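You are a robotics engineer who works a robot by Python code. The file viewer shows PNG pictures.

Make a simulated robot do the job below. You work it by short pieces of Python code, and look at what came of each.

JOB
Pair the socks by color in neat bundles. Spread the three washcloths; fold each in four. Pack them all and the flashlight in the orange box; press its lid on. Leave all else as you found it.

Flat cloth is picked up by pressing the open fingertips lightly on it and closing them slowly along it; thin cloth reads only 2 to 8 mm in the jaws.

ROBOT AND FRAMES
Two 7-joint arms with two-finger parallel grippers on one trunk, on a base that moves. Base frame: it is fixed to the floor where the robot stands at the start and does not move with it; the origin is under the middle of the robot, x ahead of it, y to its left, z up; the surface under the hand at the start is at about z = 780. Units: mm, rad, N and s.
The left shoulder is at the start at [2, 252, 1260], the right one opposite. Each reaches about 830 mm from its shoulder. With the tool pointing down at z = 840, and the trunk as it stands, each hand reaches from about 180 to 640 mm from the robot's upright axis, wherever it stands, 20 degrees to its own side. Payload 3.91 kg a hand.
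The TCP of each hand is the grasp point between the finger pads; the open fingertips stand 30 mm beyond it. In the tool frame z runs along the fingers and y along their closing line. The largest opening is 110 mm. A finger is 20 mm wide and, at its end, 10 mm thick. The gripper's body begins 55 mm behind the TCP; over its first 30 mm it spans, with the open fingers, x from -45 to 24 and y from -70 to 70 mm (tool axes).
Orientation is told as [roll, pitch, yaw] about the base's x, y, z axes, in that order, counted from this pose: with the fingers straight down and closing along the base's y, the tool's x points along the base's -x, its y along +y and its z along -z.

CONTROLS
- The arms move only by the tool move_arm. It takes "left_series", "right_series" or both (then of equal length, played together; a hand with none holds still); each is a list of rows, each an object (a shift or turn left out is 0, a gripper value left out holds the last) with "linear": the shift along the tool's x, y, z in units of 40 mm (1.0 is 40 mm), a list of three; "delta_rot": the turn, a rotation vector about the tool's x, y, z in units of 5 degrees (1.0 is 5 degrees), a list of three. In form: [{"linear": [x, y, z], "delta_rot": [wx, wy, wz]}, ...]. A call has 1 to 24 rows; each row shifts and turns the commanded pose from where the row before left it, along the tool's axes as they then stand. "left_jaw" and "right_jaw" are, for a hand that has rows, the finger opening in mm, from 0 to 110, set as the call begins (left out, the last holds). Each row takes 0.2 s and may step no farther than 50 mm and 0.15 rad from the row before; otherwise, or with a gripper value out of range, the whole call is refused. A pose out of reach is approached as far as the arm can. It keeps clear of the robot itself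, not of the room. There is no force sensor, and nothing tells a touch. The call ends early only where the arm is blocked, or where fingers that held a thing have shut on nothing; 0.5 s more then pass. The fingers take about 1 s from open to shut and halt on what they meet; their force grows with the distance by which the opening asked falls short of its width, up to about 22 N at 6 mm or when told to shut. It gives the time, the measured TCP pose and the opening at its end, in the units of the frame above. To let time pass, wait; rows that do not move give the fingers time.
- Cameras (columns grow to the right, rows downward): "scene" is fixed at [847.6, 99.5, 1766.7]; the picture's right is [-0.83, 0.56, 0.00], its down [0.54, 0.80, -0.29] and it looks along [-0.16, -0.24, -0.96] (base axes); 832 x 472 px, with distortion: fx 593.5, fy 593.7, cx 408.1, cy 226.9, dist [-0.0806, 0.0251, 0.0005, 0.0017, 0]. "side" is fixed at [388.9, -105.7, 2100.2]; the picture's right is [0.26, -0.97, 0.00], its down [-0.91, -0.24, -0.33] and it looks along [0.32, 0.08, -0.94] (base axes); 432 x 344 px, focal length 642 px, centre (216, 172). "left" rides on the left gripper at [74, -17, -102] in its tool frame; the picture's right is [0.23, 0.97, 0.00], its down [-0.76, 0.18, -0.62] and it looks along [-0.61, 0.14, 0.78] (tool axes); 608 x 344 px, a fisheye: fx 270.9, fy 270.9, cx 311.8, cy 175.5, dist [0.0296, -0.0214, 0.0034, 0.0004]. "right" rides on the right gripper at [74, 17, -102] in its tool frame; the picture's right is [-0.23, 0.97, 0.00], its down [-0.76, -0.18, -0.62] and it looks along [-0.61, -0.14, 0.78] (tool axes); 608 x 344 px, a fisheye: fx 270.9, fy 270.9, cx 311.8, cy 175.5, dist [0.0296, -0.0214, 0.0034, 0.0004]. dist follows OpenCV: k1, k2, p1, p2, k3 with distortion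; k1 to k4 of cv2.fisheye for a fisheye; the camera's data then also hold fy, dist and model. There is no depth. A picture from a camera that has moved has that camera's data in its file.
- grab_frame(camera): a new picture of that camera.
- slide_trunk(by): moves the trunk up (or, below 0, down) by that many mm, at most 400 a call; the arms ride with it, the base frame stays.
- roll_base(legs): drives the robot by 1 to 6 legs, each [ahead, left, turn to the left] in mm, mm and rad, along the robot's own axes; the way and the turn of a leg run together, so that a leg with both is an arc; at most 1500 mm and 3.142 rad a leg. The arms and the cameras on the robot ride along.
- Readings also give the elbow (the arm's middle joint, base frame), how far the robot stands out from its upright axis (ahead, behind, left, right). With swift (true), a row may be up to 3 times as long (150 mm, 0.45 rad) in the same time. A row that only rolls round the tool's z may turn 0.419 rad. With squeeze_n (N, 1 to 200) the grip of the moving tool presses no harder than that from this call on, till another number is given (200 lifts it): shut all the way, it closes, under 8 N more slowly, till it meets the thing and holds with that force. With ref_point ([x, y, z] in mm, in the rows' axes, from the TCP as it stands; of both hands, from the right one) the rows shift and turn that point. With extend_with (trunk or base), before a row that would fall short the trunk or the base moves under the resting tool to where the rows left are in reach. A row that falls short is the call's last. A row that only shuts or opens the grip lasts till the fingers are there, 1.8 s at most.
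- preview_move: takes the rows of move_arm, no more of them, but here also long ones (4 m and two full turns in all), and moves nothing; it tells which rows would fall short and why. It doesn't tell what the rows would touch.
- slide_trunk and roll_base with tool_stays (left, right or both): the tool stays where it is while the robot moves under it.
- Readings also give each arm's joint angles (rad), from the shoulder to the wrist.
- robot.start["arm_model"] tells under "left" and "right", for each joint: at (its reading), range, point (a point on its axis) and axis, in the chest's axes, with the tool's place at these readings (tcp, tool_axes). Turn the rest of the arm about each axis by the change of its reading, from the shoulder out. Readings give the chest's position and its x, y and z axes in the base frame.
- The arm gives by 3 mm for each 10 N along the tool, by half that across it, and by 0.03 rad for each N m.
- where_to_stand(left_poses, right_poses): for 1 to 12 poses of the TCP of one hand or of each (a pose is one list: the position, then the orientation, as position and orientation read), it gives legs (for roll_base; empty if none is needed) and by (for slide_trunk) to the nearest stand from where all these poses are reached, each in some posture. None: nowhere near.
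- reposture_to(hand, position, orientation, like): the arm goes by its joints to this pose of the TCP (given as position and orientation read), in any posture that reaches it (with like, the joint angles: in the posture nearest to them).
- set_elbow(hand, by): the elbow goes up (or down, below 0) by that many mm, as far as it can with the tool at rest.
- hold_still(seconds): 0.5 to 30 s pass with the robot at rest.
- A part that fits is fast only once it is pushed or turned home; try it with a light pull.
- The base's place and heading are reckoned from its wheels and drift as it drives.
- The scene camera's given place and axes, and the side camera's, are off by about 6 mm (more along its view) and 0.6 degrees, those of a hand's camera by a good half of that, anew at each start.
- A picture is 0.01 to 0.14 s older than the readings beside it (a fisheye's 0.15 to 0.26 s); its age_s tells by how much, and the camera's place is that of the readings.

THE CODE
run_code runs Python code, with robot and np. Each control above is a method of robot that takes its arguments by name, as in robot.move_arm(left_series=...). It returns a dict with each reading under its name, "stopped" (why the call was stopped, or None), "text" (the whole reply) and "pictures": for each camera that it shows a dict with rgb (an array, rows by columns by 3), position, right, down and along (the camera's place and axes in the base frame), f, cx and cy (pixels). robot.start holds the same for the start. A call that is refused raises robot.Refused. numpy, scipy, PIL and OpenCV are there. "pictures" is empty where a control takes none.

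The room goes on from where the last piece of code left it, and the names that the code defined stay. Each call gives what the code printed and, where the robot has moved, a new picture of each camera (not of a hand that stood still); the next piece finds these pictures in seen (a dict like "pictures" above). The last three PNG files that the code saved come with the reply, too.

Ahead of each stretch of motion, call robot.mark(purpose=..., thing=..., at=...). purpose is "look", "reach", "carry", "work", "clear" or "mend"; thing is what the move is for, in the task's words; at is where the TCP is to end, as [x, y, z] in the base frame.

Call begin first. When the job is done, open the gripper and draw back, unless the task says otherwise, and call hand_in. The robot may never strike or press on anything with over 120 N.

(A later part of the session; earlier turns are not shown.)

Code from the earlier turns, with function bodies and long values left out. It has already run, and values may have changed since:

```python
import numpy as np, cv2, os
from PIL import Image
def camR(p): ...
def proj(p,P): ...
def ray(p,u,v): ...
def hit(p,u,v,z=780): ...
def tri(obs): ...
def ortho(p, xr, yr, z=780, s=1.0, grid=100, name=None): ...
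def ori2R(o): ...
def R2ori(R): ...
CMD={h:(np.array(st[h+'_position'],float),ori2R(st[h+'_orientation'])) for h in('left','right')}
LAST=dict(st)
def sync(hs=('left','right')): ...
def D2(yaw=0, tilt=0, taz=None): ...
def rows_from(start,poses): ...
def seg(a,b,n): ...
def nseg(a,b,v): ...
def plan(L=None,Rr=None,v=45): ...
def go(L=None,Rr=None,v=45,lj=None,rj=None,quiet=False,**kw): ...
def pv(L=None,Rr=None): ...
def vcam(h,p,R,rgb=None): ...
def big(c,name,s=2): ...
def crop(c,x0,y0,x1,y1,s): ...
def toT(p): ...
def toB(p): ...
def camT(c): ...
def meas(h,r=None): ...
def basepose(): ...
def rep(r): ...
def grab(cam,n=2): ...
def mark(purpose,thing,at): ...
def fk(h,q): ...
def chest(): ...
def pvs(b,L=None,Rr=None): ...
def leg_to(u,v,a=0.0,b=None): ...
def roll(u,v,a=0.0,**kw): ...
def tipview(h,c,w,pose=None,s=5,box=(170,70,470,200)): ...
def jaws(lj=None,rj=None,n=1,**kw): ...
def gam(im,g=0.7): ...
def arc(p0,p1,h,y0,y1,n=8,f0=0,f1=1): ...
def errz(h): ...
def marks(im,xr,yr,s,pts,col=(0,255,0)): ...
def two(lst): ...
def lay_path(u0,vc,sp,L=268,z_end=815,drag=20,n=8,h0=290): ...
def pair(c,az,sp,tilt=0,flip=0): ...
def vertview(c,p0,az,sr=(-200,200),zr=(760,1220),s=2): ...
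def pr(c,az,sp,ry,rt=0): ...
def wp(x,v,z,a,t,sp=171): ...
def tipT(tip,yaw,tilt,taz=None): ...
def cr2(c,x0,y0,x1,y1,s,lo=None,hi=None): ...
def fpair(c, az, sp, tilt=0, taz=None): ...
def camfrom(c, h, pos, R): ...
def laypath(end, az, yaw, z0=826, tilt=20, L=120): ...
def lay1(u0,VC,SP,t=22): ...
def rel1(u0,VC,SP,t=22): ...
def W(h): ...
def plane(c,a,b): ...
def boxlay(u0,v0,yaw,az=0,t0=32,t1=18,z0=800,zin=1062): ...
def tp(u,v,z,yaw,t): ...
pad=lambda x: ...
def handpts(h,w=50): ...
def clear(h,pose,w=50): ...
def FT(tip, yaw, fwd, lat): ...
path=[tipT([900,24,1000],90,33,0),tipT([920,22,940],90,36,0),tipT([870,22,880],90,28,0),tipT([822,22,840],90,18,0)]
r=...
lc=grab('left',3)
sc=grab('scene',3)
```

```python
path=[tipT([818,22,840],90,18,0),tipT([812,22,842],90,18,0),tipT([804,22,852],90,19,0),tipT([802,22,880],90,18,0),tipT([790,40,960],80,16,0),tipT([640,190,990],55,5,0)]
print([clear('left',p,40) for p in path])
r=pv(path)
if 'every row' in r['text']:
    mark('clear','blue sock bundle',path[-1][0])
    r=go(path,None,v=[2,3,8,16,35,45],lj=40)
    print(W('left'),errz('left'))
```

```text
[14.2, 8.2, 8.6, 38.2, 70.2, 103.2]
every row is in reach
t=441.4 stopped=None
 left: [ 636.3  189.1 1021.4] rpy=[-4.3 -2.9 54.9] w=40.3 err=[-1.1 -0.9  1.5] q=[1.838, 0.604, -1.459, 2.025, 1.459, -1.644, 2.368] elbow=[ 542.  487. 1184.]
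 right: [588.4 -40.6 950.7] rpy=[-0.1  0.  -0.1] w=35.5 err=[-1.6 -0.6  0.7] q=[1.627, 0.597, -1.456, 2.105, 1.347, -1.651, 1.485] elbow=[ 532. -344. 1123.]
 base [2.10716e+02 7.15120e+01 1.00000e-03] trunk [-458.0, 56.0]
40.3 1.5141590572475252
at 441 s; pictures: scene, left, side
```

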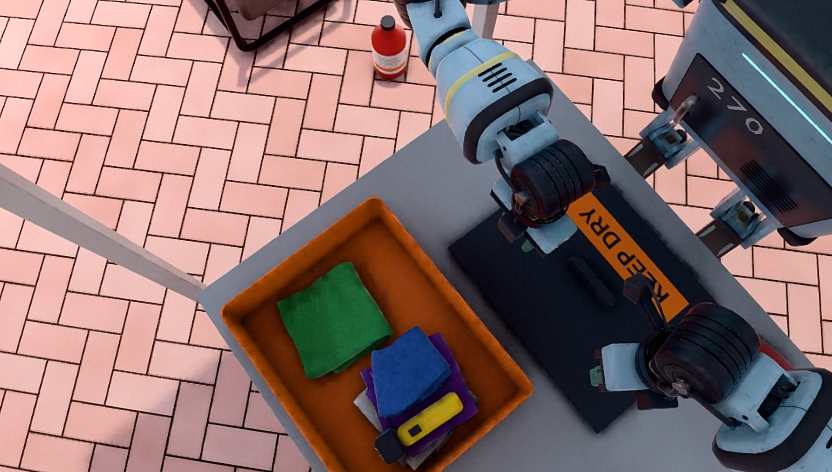

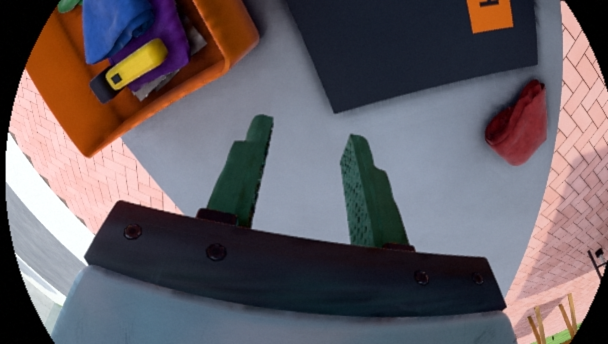

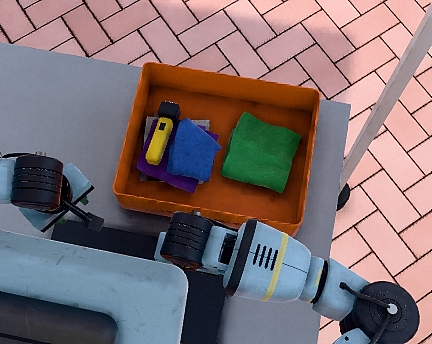

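```python
lc=grab('left',3); sc=grab('scene',3); sd=grab('side',3)
LC_red0=lc
a=gam(cr2(sc,330,300,520,470,4),0.8); b=gam(cr2(sd,130,90,250,210,680/120),0.8)
Image.fromarray(np.hstack([a,b[:a.shape[0]]])).save('a.png')
Image.fromarray(gam(cr2(lc,20,0,240,130,5),0.8)).save('b.png')
ortho(lc,(280,520),(200,480),800,3,20,'c.png');
```

```text
at 441 s; pictures: a.png, b.png, c.png
```

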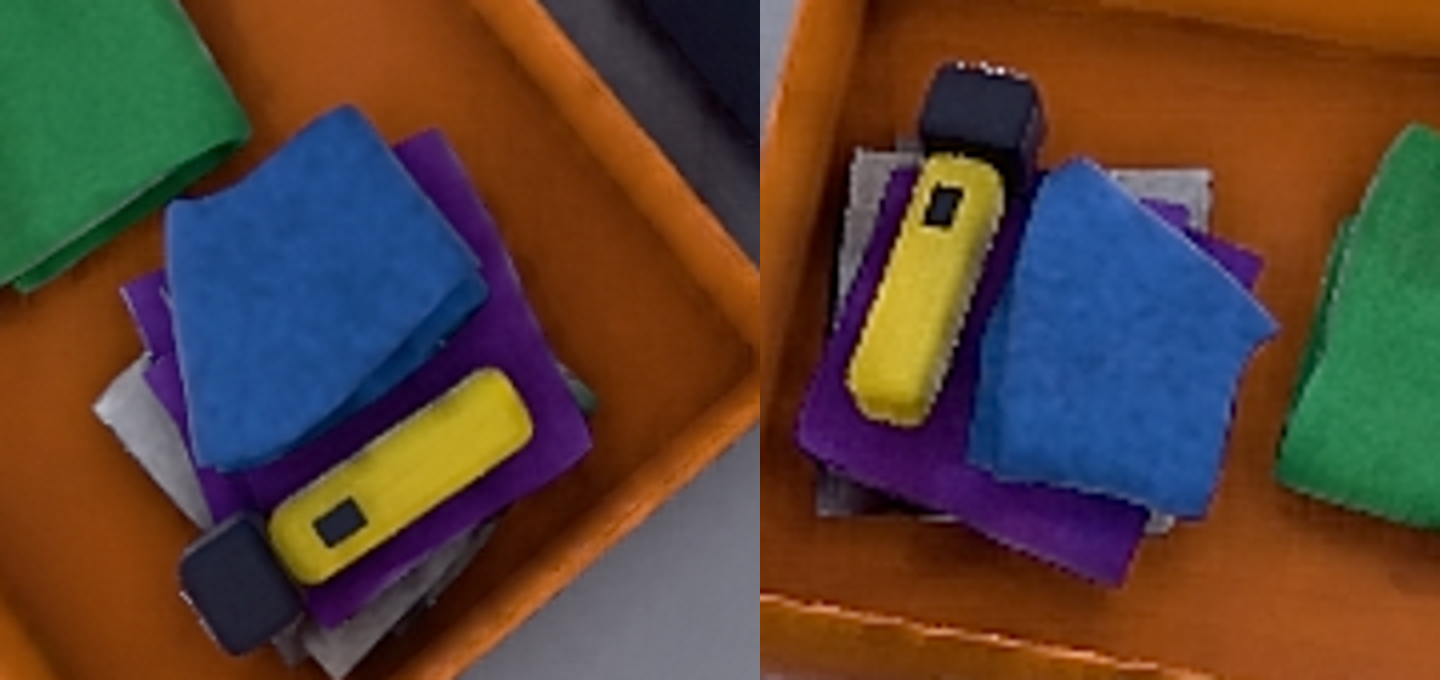

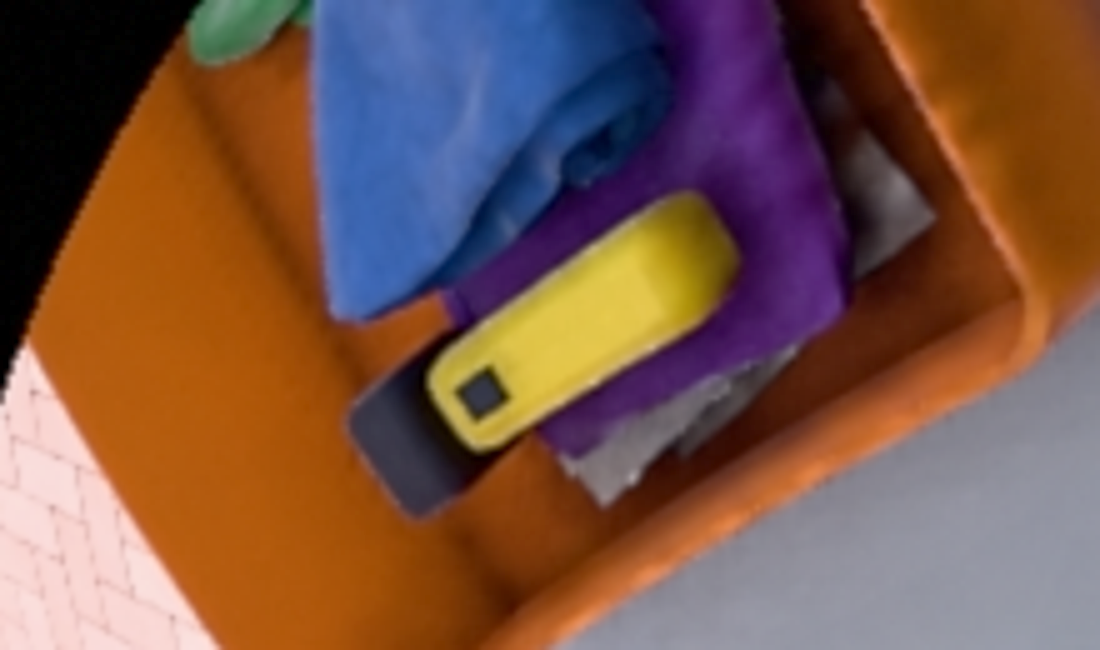

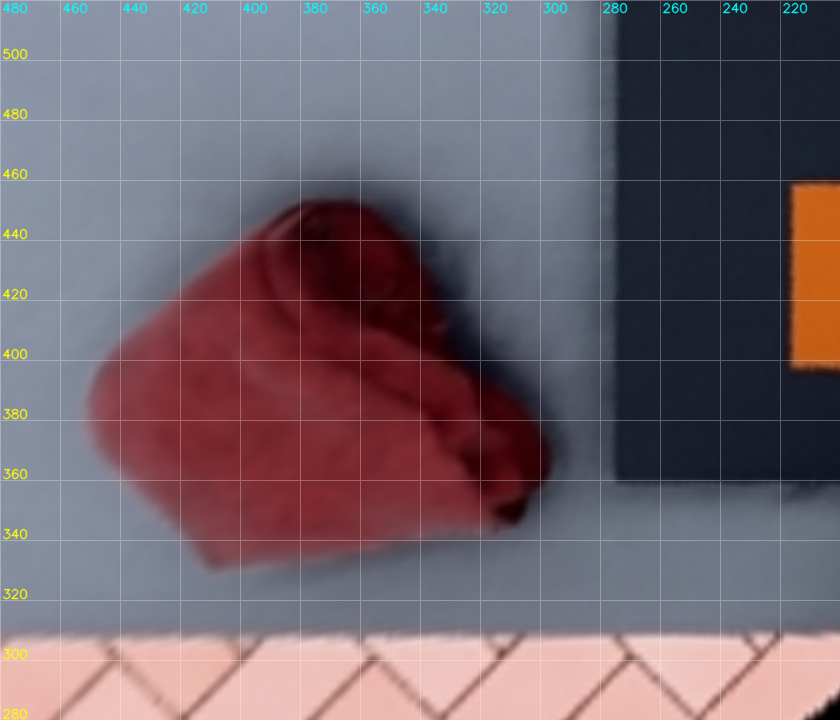

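```python
print('A',tri([(sc,381.2,416.2),(sd,186.8,117.9)]),tri([(sc,381.2,416.2),(lc,89,64)]),tri([(sd,186.8,117.9),(lc,89,64)]))
print('B',tri([(sc,372,350.8),(sd,221.4,147.9)]))
print('C',tri([(sc,416.2,326.2),(sd,207.6,180.9)]))
print('D',tri([(sc,450,366.2),(sd,171.5,173.8)]))
print('switch',tri([(sc,330+340/4,300+520/4),(sd,130+182/5.667,90+206/5.667)]),tri([(sc,330+340/4,300+520/4),(lc,20+482/5,395/5)]))
print('rim FR',tri([(sc,221,311),(sd,319,88)]),'rim NL',tri([(sc,532,391),(sd,115,198)]),'NR',tri([(sc,374,198),(sd,303,230)]))
Image.fromarray(gam(cr2(lc,460,60,580,180,7),0.7)).save('a.png')
```

```text
A (array([894.4,  40.5, 898.1]), [2.7, 2.7]) (array([896. ,  48.2, 870.1]), [5.6, 5.6]) (array([916.8,  46.8, 851.8]), [2.7, 2.7])
B (array([850.5, -41.4, 881.9]), [1.9, 1.9])
C (array([776.2, -29.5, 881.8]), [0.5, 0.5])
D (array([773.6,  45.1, 889.1]), [2.2, 2.2])
switch (array([867.5,  85.1, 895.9]), [1.6, 1.6]) (array([867.9,  91.4, 869.1]), [3.7, 3.7])
rim FR (array([ 990.1, -209.5,  942.4]), [4.7, 4.7]) rim NL (array([701.9, 143.4, 890.3]), [2.8, 2.8]) NR (array([ 710.1, -228.8,  893.4]), [3.4, 3.4])
at 441 s; pictures: a.png
```

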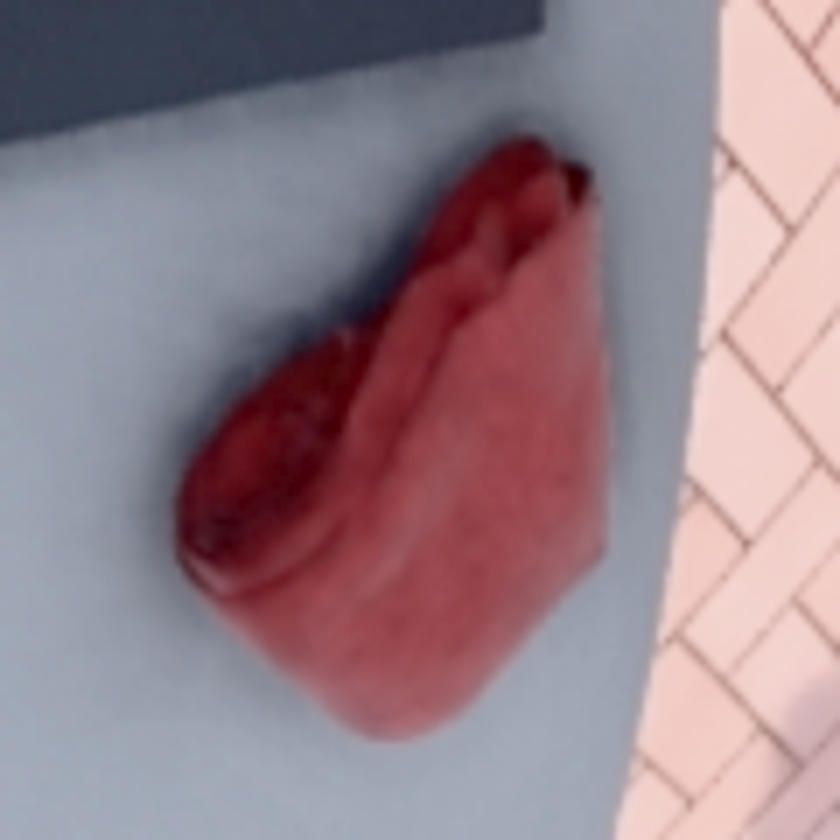

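```python
pre=tipT([410,392,875],-45,11,225)
mid=tipT([510,320,950],0,6,225)
g=tipT([400,385,787],-45,11,225)
r=pv([mid,pre,g])
if 'every row' in r['text']:
    mark('reach','red sock bundle',pre[0])
    r=go([mid,pre],None,v=[45,35],lj=58)
```

```text
left hand would fall short: row 2, 3 (row 2: joint 4 at its end (1 is at the shoulder); short by 97.0 mm and 0.541 rad; another posture of the arm reaches the last pose; with extend_with the robot looks for a place from which the rows are in reach)
at 441 s; pictures: scene, side
```

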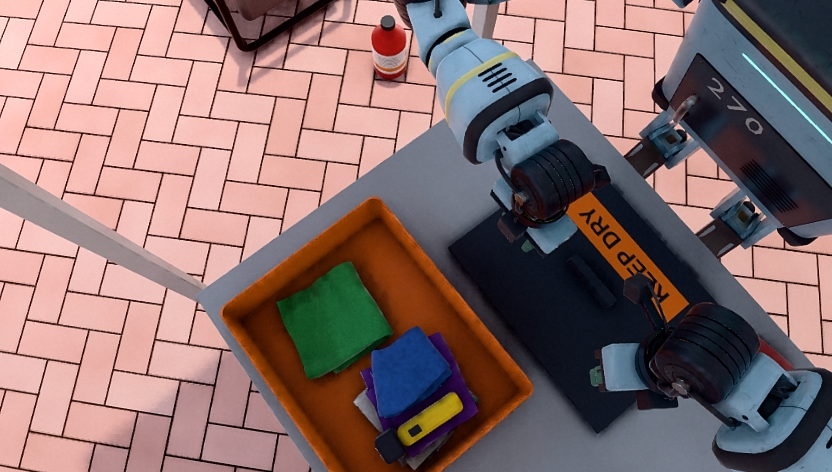

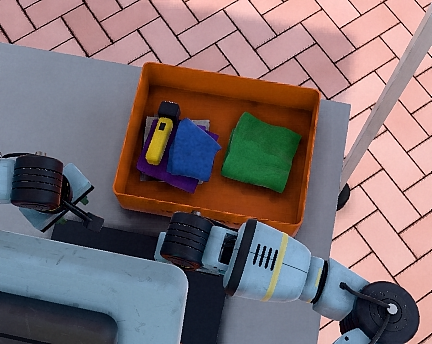

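```python
print(LAST.get('chest_position'),[k for k in LAST])
for nm,path in [('a',[tipT([560,370,940],10,8,225),tipT([470,430,880],-35,18,225),tipT([420,402,845],-45,16,225),tipT([400,385,787],-45,11,225)]),
                ('b',[tipT([560,370,940],10,8,225),tipT([470,430,880],-35,20,225),tipT([415,398,850],-45,20,225),tipT([400,385,787],-45,14,225)]),
                ('c',[tipT([560,370,940],10,8,225),tipT([470,430,870],-35,14,225),tipT([425,408,840],-45,12,225),tipT([400,385,787],-45,11,225)])]:
    print(nm); r=pv(path)
```

```text
None ['stopped', 'text', 'time', 'left_position', 'left_orientation', 'left_grip_width', 'left_joint angles', 'left_elbow', 'right_position', 'right_orientation', 'right_grip_width', 'right_joint angles', 'right_elbow', 'trunk travel left (down, up)', 'robot x, y, heading', 'stands out', 'chest position', 'chest axes', 'pictures', 'arm_model', "left joints allow a turn about the tool's z of", "right joints allow a turn about the tool's z of", 'right hand out of reach, approached as far as the arm can', 'stopped in leg 1']
a
every row is in reach
b
every row is in reach
c
every row is in reach
at 441 s; pictures: scene, side
```

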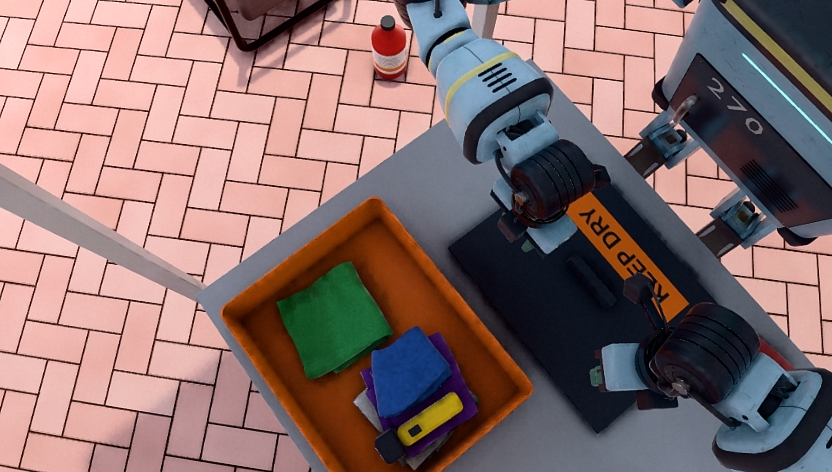

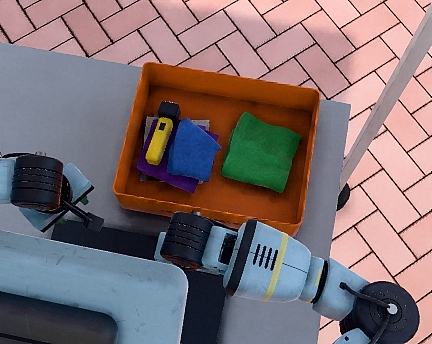

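```python
path=[tipT([560,370,940],10,8,225),tipT([470,425,882],-35,17,225),tipT([422,404,850],-45,15,225)]
r=pv(path)
if 'every row' in r['text']:
    mark('reach','red sock bundle',path[-1][0])
    r=go(path,None,v=[45,40,25],lj=58)
    lc=grab('left',3); big(lc,'a.png',2)
    ortho(lc,(280,520),(240,480),800,3,20,'b.png');
```

```text
every row is in reach
t=444.9 stopped=None
 left: [426.9 407.9 880.4] rpy=[-14.9  -0.1 -45. ] w=58.3 err=[-0.6 -1.5  1.4] q=[1.354, 1.58, -1.599, 2.44, 1.388, -1.175, 0.059] elbow=[ 275.  657. 1187.]
 right: [588.6 -40.7 950.8] rpy=[-0.1  0.  -0.1] w=35.5 err=[-1.4 -0.7  0.8] q=[1.625, 0.597, -1.456, 2.103, 1.347, -1.649, 1.484] elbow=[ 532. -344. 1123.]
 base [2.10716e+02 7.15120e+01 1.00000e-03] trunk [-458.0, 56.0]
at 445 s; pictures: scene, left, side, a.png, b.png
```

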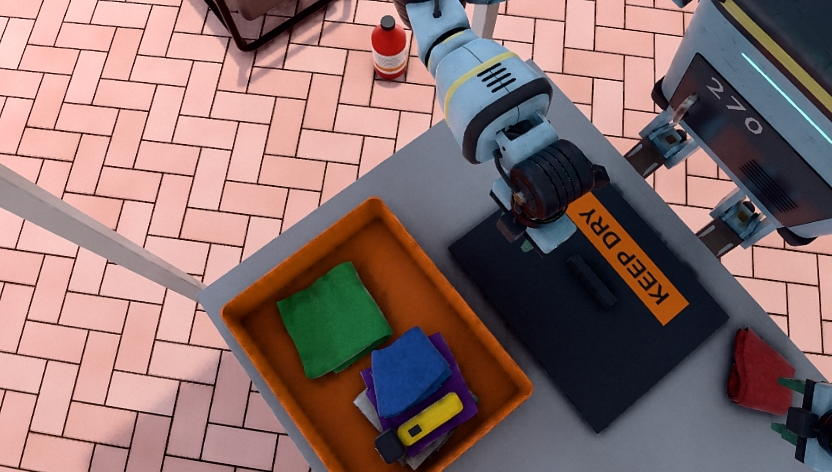

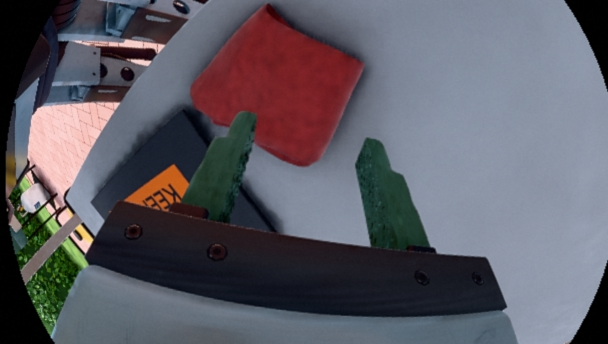

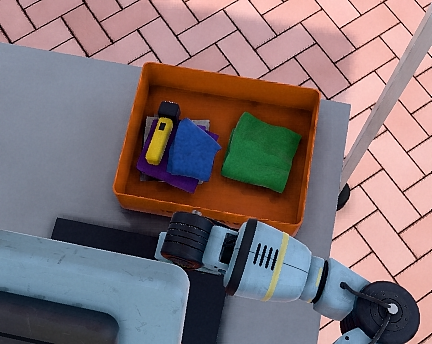

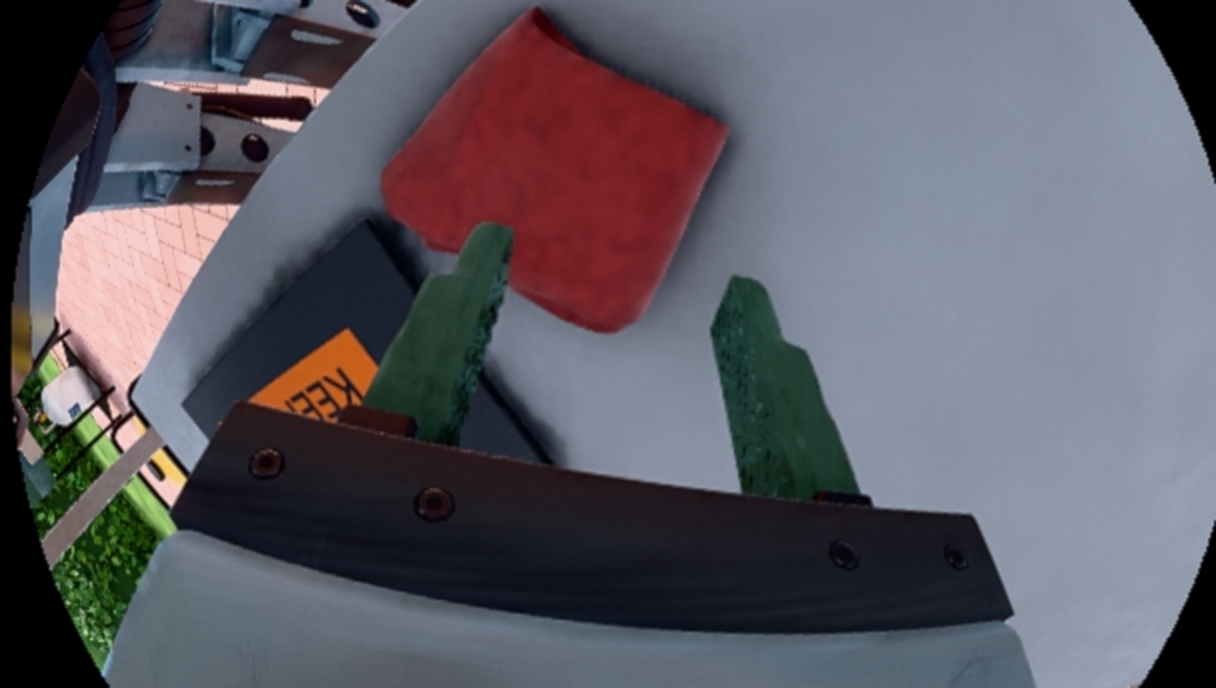

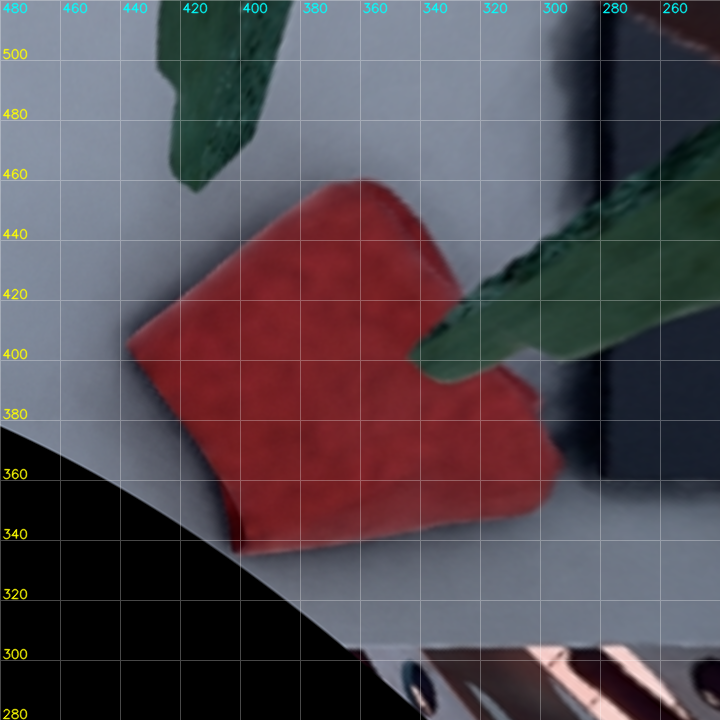

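```python
n=np.array([np.cos(np.radians(39)),np.sin(np.radians(39)),0])
c=np.array([429.5,406.5,0])-25*n
g=tipT([c[0],c[1],786.9],-51,11,219)
g0=tipT([c[0]+4*n[0],c[1]+4*n[1],820],-51,12,219)
print(g[0])
r=pv([g0,g])
if 'every row' in r['text']:
    mark('reach','red sock bundle',g[0])
    r=go([g0,g],None,v=[18,10])
    print('errz',errz('left'))
    lc=grab('left',2); big(lc,'a.png',2)
```

```text
[414.51994417 394.36938997 816.3488155 ]
every row is in reach
t=446.3 stopped=None
 left: [413.7 392.8 818.9] rpy=[-11.2   0.1 -51.1] w=58.3 err=[-0.8 -1.6  2.6] q=[1.33, 1.44, -1.805, 2.4, 1.087, -1.084, 0.147] elbow=[ 309.  649. 1157.]
 right: [588.6 -40.8 950.7] rpy=[-0.1  0.  -0.1] w=35.5 err=[-1.4 -0.8  0.7] q=[1.625, 0.597, -1.457, 2.103, 1.346, -1.649, 1.484] elbow=[ 532. -344. 1124.]
 base [2.10716e+02 7.15120e+01 1.00000e-03] trunk [-458.0, 56.0]
errz 2.551184496569931
at 446 s; pictures: scene, left, side, a.png
```

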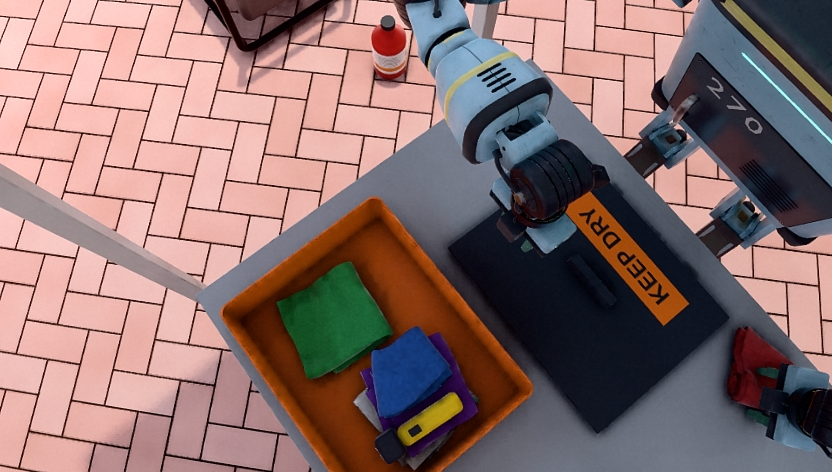

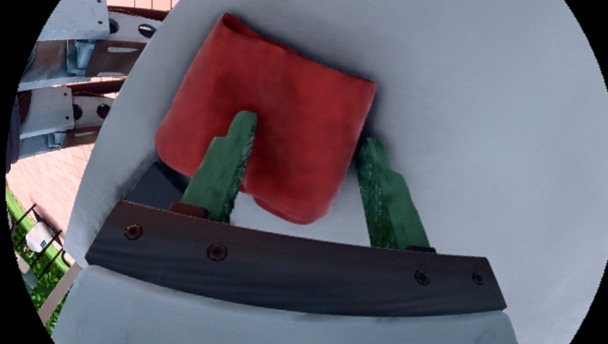

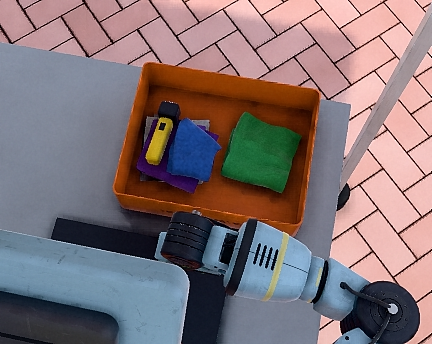

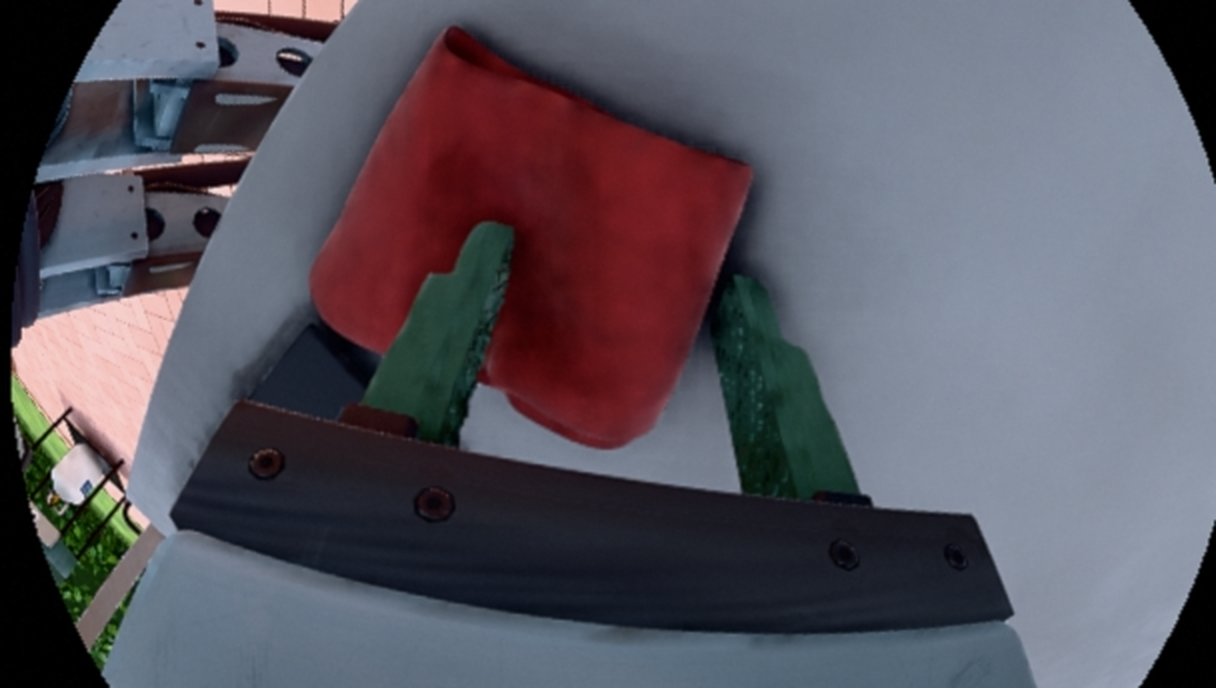

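```python
mark('reach','red sock bundle',CMD['left'][0])
jaws(lj=0)
print(W('left'),errz('left'))
lc=grab('left',2); big(lc,'a.png',2)
```

```text
t=448.1 stopped=None
 left: [413.2 391.1 822.2] rpy=[-11.2   0.  -51.1] w=18.5 err=[-1.4 -3.3  5.9] q=[1.332, 1.443, -1.799, 2.407, 1.093, -1.089, 0.148] elbow=[ 309.  649. 1157.]
 right: [588.1 -41.2 950.5] rpy=[ 0.   0.  -0.1] w=35.5 err=[-1.9 -1.2  0.5] q=[1.625, 0.597, -1.457, 2.103, 1.346, -1.649, 1.484] elbow=[ 532. -344. 1123.]
 base [2.10716e+02 7.15120e+01 1.00000e-03] trunk [-458.0, 56.0]
18.5 5.851184496569999
at 448 s; pictures: scene, left, side, a.png
```

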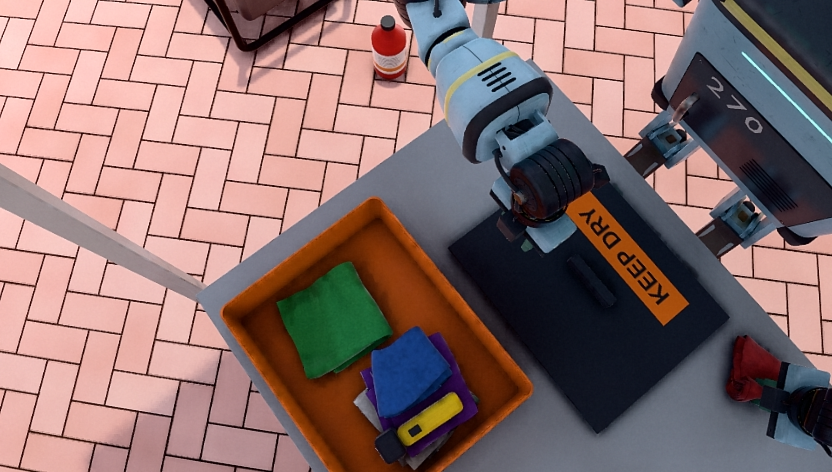

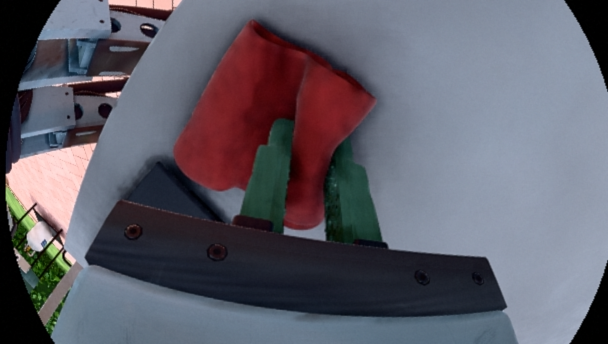

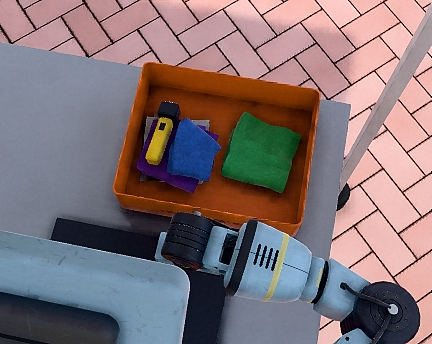

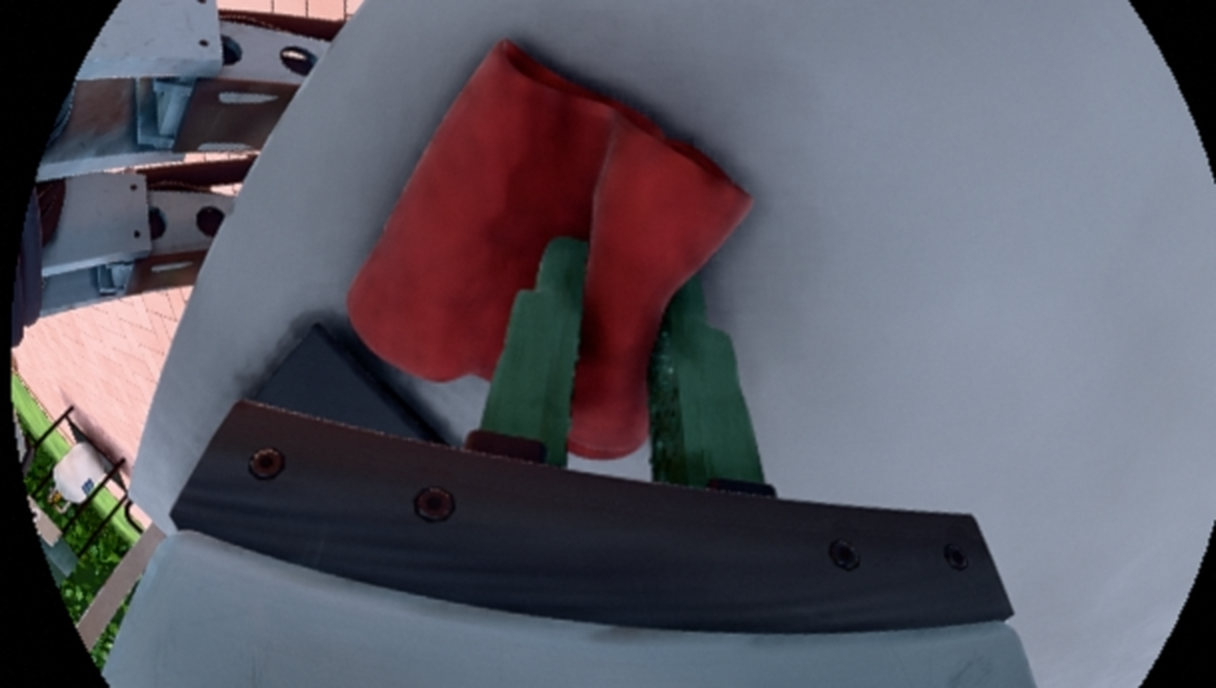

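```python
lift=[tipT([412,392,830],-51,15,219),tipT([440,410,885],-48,20,219),tipT([520,395,960],-30,14,225),tipT([640,230,1020],-5,14,-90),tipT([740,20,1030],0,24,-90)]
lay=[FT([762,-135,1000],0,0,-33),FT([760,-140,900],0,-3,-35),FT([759,-92,850],0,-5,-30),FT([758,-48,803],0,-6,-20)]
for p in lay: print(np.round(p[1][:,2],2),clear('left',p,20),clear('left',p,42))
r=pv(lift+lay)
```

```text
[ 0.    0.54 -0.84] 97.2 91.8
[-0.05  0.57 -0.82] 34.8 25.9
[-0.09  0.5  -0.86] 13.4 13.4
[-0.1   0.34 -0.93] 3.8 3.8
left hand would fall short: row 6, 7, 8, 9 (row 6: the arm would meet the robot's body; short by 109.0 mm and 0.576 rad; no clear posture reaches the last pose from here; it does with the base 0.0 mm ahead and -100.0 to the left and the trunk moved by -300.0; with extend_with the robot looks for a place from which the rows are in reach)
at 448 s; pictures: scene, side
```

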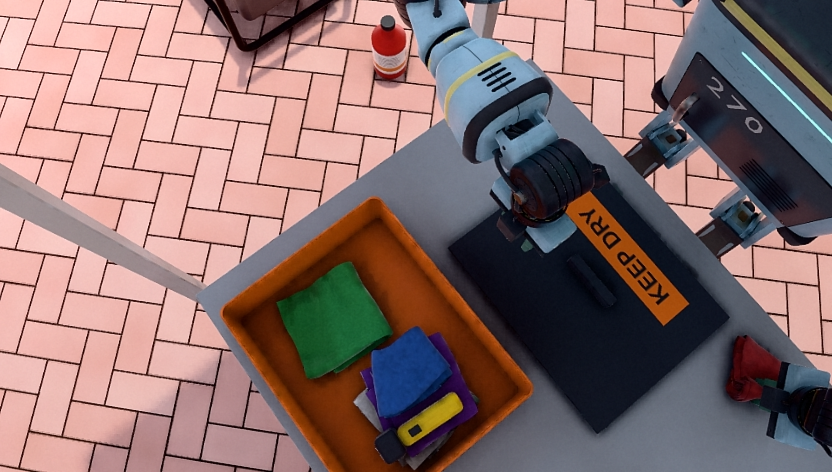

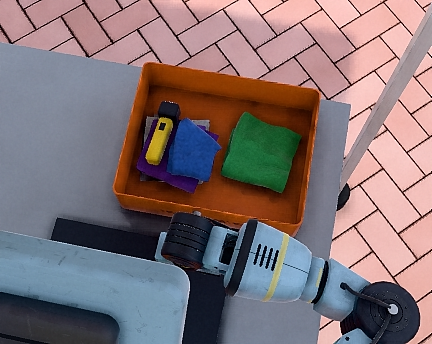

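```python
for fw in (0,-3,-6):
    lay=[FT([762,-135,1000],0,0,33),FT([760,-140,900],0,fw/2,35),FT([759,-92,850],0,fw,30),FT([758,-48,803],0,fw,20)]
    for p in lay: print(np.round(p[1][:,2],2),clear('left',p,20),clear('left',p,42))
    r=pv(lift+lay)
```

```text
[ 0.   -0.54 -0.84] 97.2 91.8
[ 0.   -0.57 -0.82] 37.9 37.9
[ 0.   -0.5  -0.87] 24.0 24.0
[ 0.   -0.34 -0.94] 9.7 9.7
every row is in reach
[ 0.   -0.54 -0.84] 97.2 91.8
[-0.03 -0.57 -0.82] 39.0 39.0
[-0.05 -0.5  -0.86] 28.5 28.5
[-0.05 -0.34 -0.94] 11.4 11.4
every row is in reach
[ 0.   -0.54 -0.84] 97.2 91.8
[-0.05 -0.57 -0.82] 39.0 39.0
[-0.1  -0.5  -0.86] 33.0 33.0
[-0.1  -0.34 -0.93] 14.1 14.1
every row is in reach
at 448 s; pictures: scene, side
```

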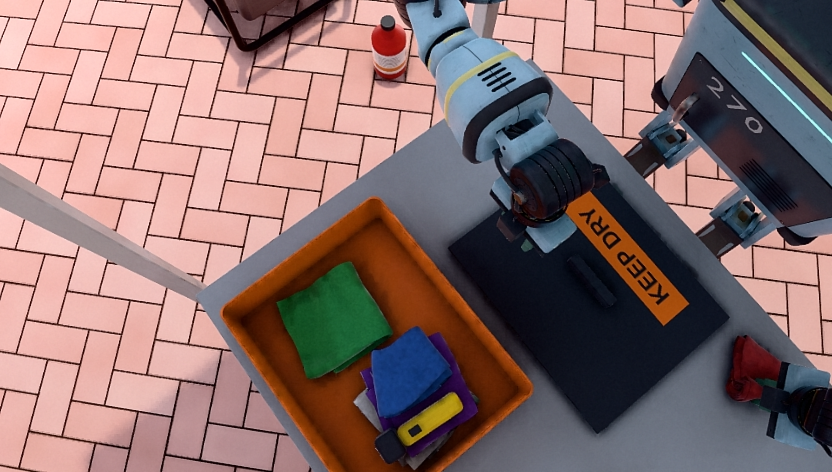

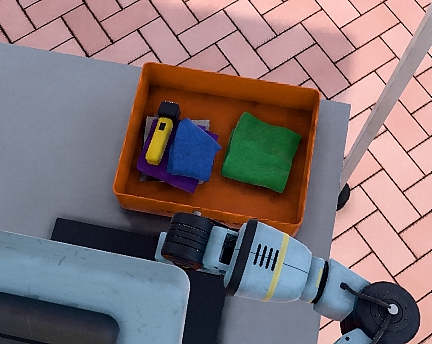

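```python
for dv,t0,t1,t2 in ((-35,38,31,20),(-35,42,36,26),(-25,38,30,18),(-20,36,28,15)):
    lay=[FT([762,-135+dv,1000],0,0,t0),FT([760,-140+dv,900],0,-2,t0+1),FT([759,-92+dv,850],0,-4,t1),FT([758,-48+dv,804],0,-4,t2)]
    print(dv,t0,t1,t2,[clear('left',p,42) for p in lay]); Q=handpts('left',42)@lay[-1][1].T+lay[-1][0]
    m=(Q[:,0]>770)&(Q[:,1]>-40); print(' lowest over blue',Q[m][np.argmin(Q[m][:,2])].round())
    r=pv(lift+lay)
```

```text
-35 38 31 20 [89.8, 25.4, 30.0, 13.2]
 lowest over blue [770. -37. 818.]
left hand would fall short: row 7, 8, 9 (row 7: the arm would meet the robot's body; short by 78.0 mm and 0.017 rad; the last pose is in reach with the trunk moved by -150.0 mm; with extend_with the robot looks for a place from which the rows are in reach)
-35 42 36 26 [88.3, 27.6, 30.0, 8.3]
 lowest over blue [770. -36. 814.]
left hand would fall short: row 7, 8 (row 7: the arm would meet the robot's body; short by 29.0 mm and 0.017 rad; another posture of the arm reaches the last pose; with extend_with the robot looks for a place from which the rows are in reach)
-25 38 30 18 [89.8, 33.2, 30.0, 14.6]
 lowest over blue [770. -28. 820.]
left hand would fall short: row 7, 8, 9 (row 7: the arm would meet the robot's body; short by 26.0 mm and 0.017 rad; the last pose is in reach with the trunk moved by -100.0 mm; with extend_with the robot looks for a place from which the rows are in reach)
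-20 36 28 15 [90.6, 36.4, 30.0, 16.4]
 lowest over blue [770. -24. 822.]
left hand would fall short: row 7, 8, 9 (row 7: the arm would meet the robot's body; short by 26.0 mm and 0.017 rad; the last pose is in reach with the trunk moved by -150.0 mm; with extend_with the robot looks for a place from which the rows are in reach)
at 448 s; pictures: scene, side
```

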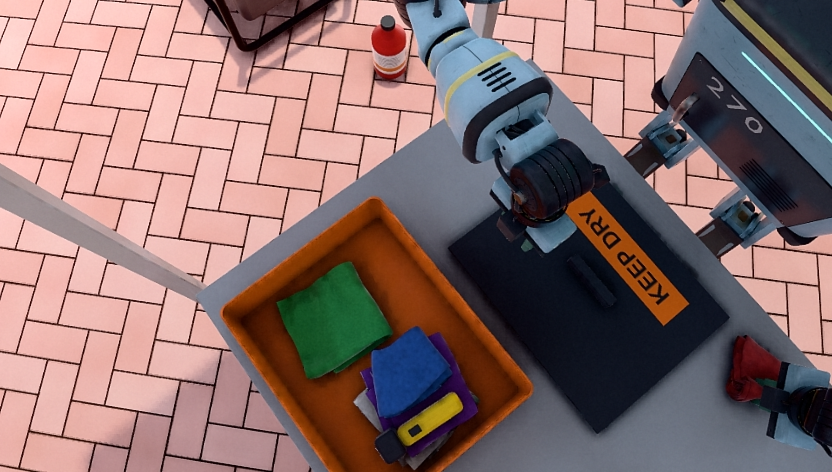

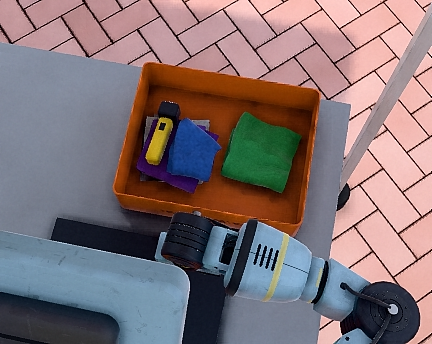

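```python
lay=[FT([760,-130,990],0,0,33),FT([757,-138,900],0,0,35),FT([756,-112,858],0,0,30),FT([755,-62,817],0,0,20)]
print([clear('left',p,42) for p in lay])
r=pv(lift+lay)
if 'every row' in r['text']:
    mark('carry','red sock bundle',lay[0][0])
    r=go(lift+lay[:1],None,v=[15,25,35,42,42,35])
    print(W('left'))
    lc=grab('left',2); big(lc,'a.png',2)
```

```text
[82.0, 36.0, 21.0, 20.0]
every row is in reach
t=454.7 stopped=None
 left: [ 759.4 -113.8 1015.9] rpy=[-32.8   0.1   0.1] w=15.6 err=[-0.6 -0.2  0.7] q=[1.759, -0.185, -1.363, 0.846, 1.627, -1.168, 0.953] elbow=[ 571.  233. 1160.]
 right: [588.6 -40.3 950.5] rpy=[-0.1  0.  -0.1] w=35.5 err=[-1.4 -0.3  0.5] q=[1.627, 0.597, -1.456, 2.103, 1.347, -1.651, 1.485] elbow=[ 532. -344. 1123.]
 base [2.10716e+02 7.15120e+01 1.00000e-03] trunk [-458.0, 56.0]
15.6
at 455 s; pictures: scene, left, side, a.png
```

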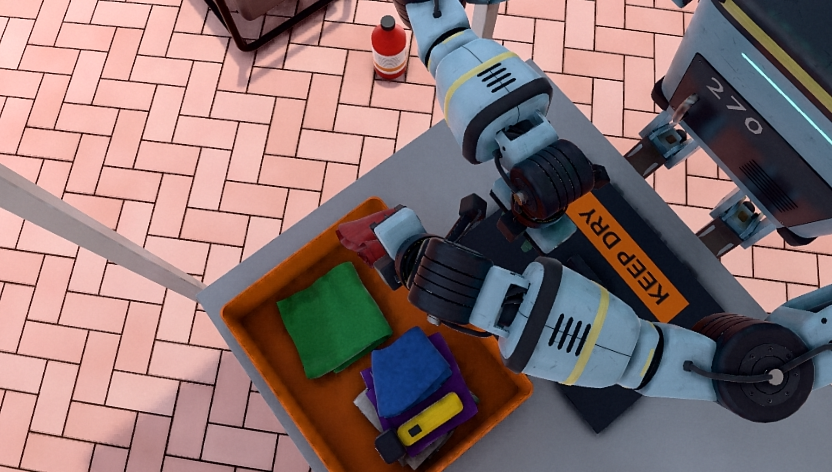

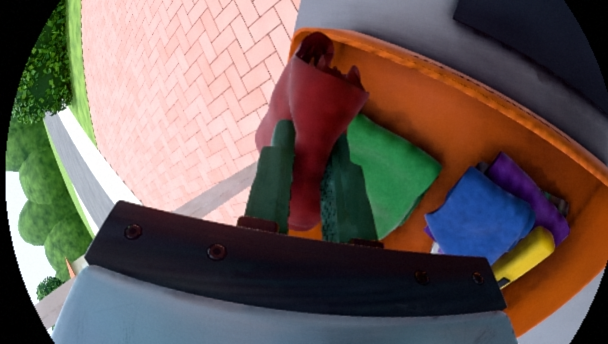

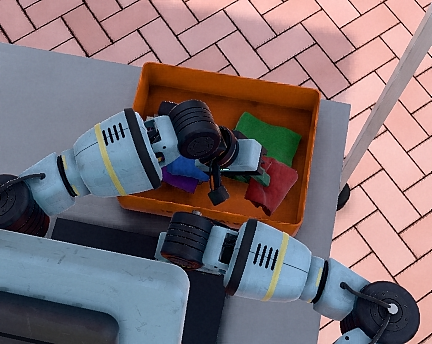

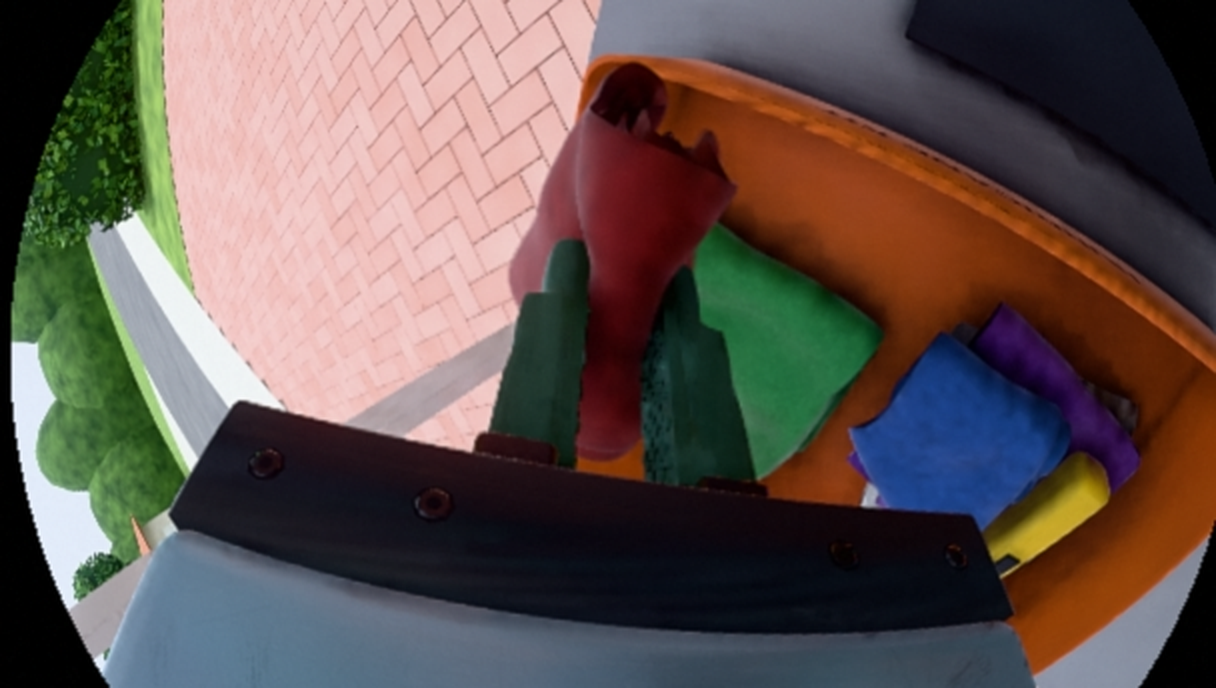

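```python
sc=grab('scene',3); sd=grab('side',3)
a=gam(cr2(sc,310,170,450,290,6),0.7); b=gam(cr2(sd,220,135,330,235,7.2),0.7)
Image.fromarray(np.hstack([a,b[:a.shape[0]]])).save('a.png')
ortho(sd,(660,880),(-260,0),965,3,20,'b.png');
```

```text
at 455 s; pictures: a.png, b.png
```

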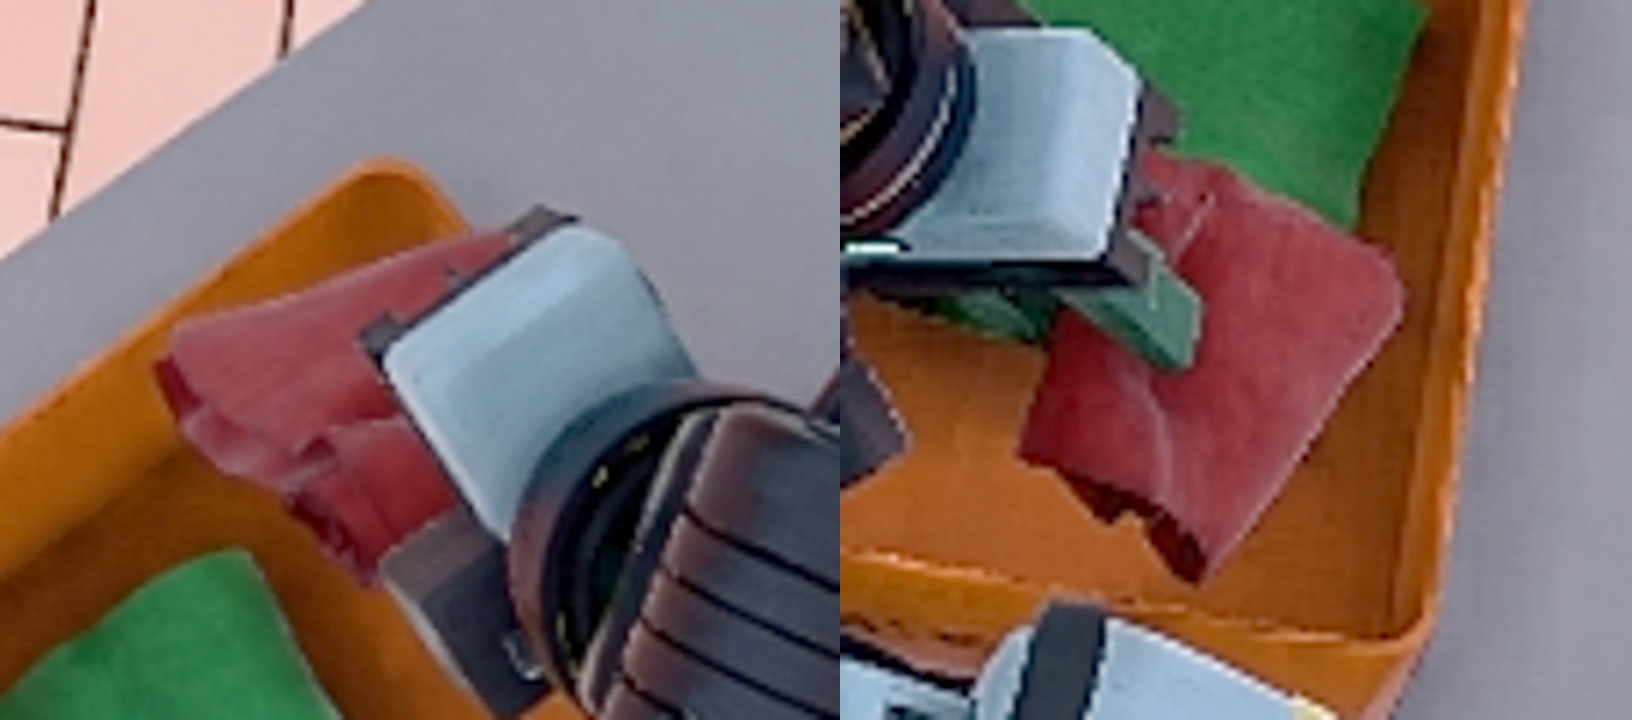

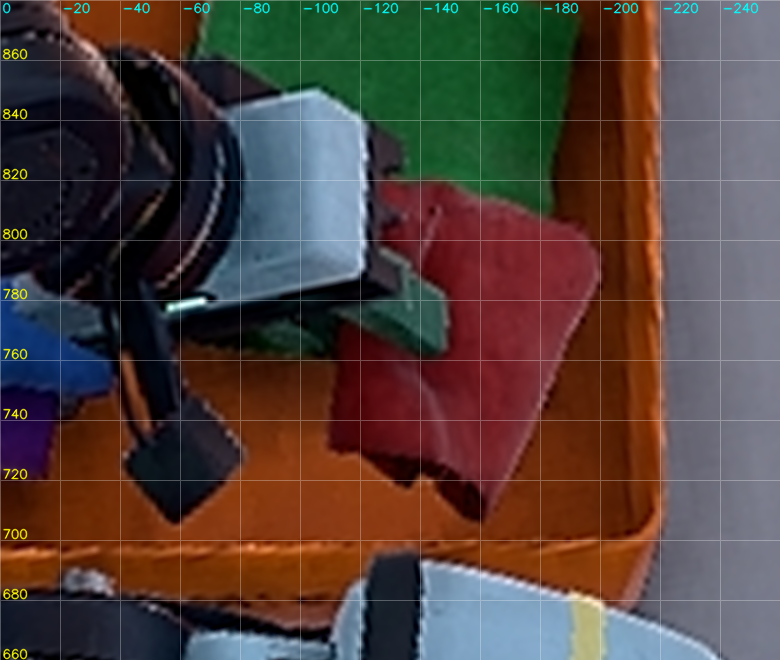

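```python
print('blue',tri([(sc,416.2,326.2),(lc,472.5,167.5)]),tri([(sd,207.6,180.9),(lc,472.5,167.5)]))
print('purple',tri([(sc,439,332.5),(lc,501.5,152.5)]),tri([(sd,130+360/5.667,90+585/5.667),(lc,501.5,152.5)]))
print('green NL',hit(lc,441,166,808),'NR',hit(lc,360,112,808))
print('red near tail',tri([(lc,314,33),(sd,220+(1200-840)/7.2,135+580/7.2)]))
print('red far tail',tri([(lc,256,141),(sd,220+(1400-840)/7.2,135+285/7.2)]),tri([(lc,256,141),(sc,310+165/6,170+345/6)]))
for px in ((340,29),(400,50),(450,70),(500,96),(560,134)): print('rim',hit(lc,*px,900).round())
lay=[FT([777,-132,950],0,0,35),FT([777,-134,900],0,0,37),FT([773,-112,858],0,0,32),FT([766,-74,816],0,0,23)]
print([clear('left',p,42) for p in lay]); r=pv(lay)
```

```text
blue (array([775.1, -27.5, 881.8]), [1.8, 1.8]) (array([768.5, -30.8, 901.1]), [1.9, 1.9])
purple (array([753.6,  -3.9, 860.1]), [1.8, 1.8]) (array([753.2,  -5.7, 860.8]), [1.3, 1.3])
green NL [821.48393265 -44.22001586 808.        ] NR [ 808.47231294 -161.77838853  808.        ]
red near tail (array([ 709.4, -162.6,  959.3]), [0.8, 0.8])
red far tail (array([ 803.4, -196.8,  958.6]), [6.1, 6.1]) (array([ 792.1, -187.4,  978.3]), [7.5, 7.5])
rim [ 710. -174.  900.]
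rim [ 709. -121.  900.]
rim [707. -81. 900.]
rim [706. -39. 900.]
rim [705.  18. 900.]
[64.1, 48.8, 38.0, 19.5]
every row is in reach
at 455 s; pictures: scene, side
```

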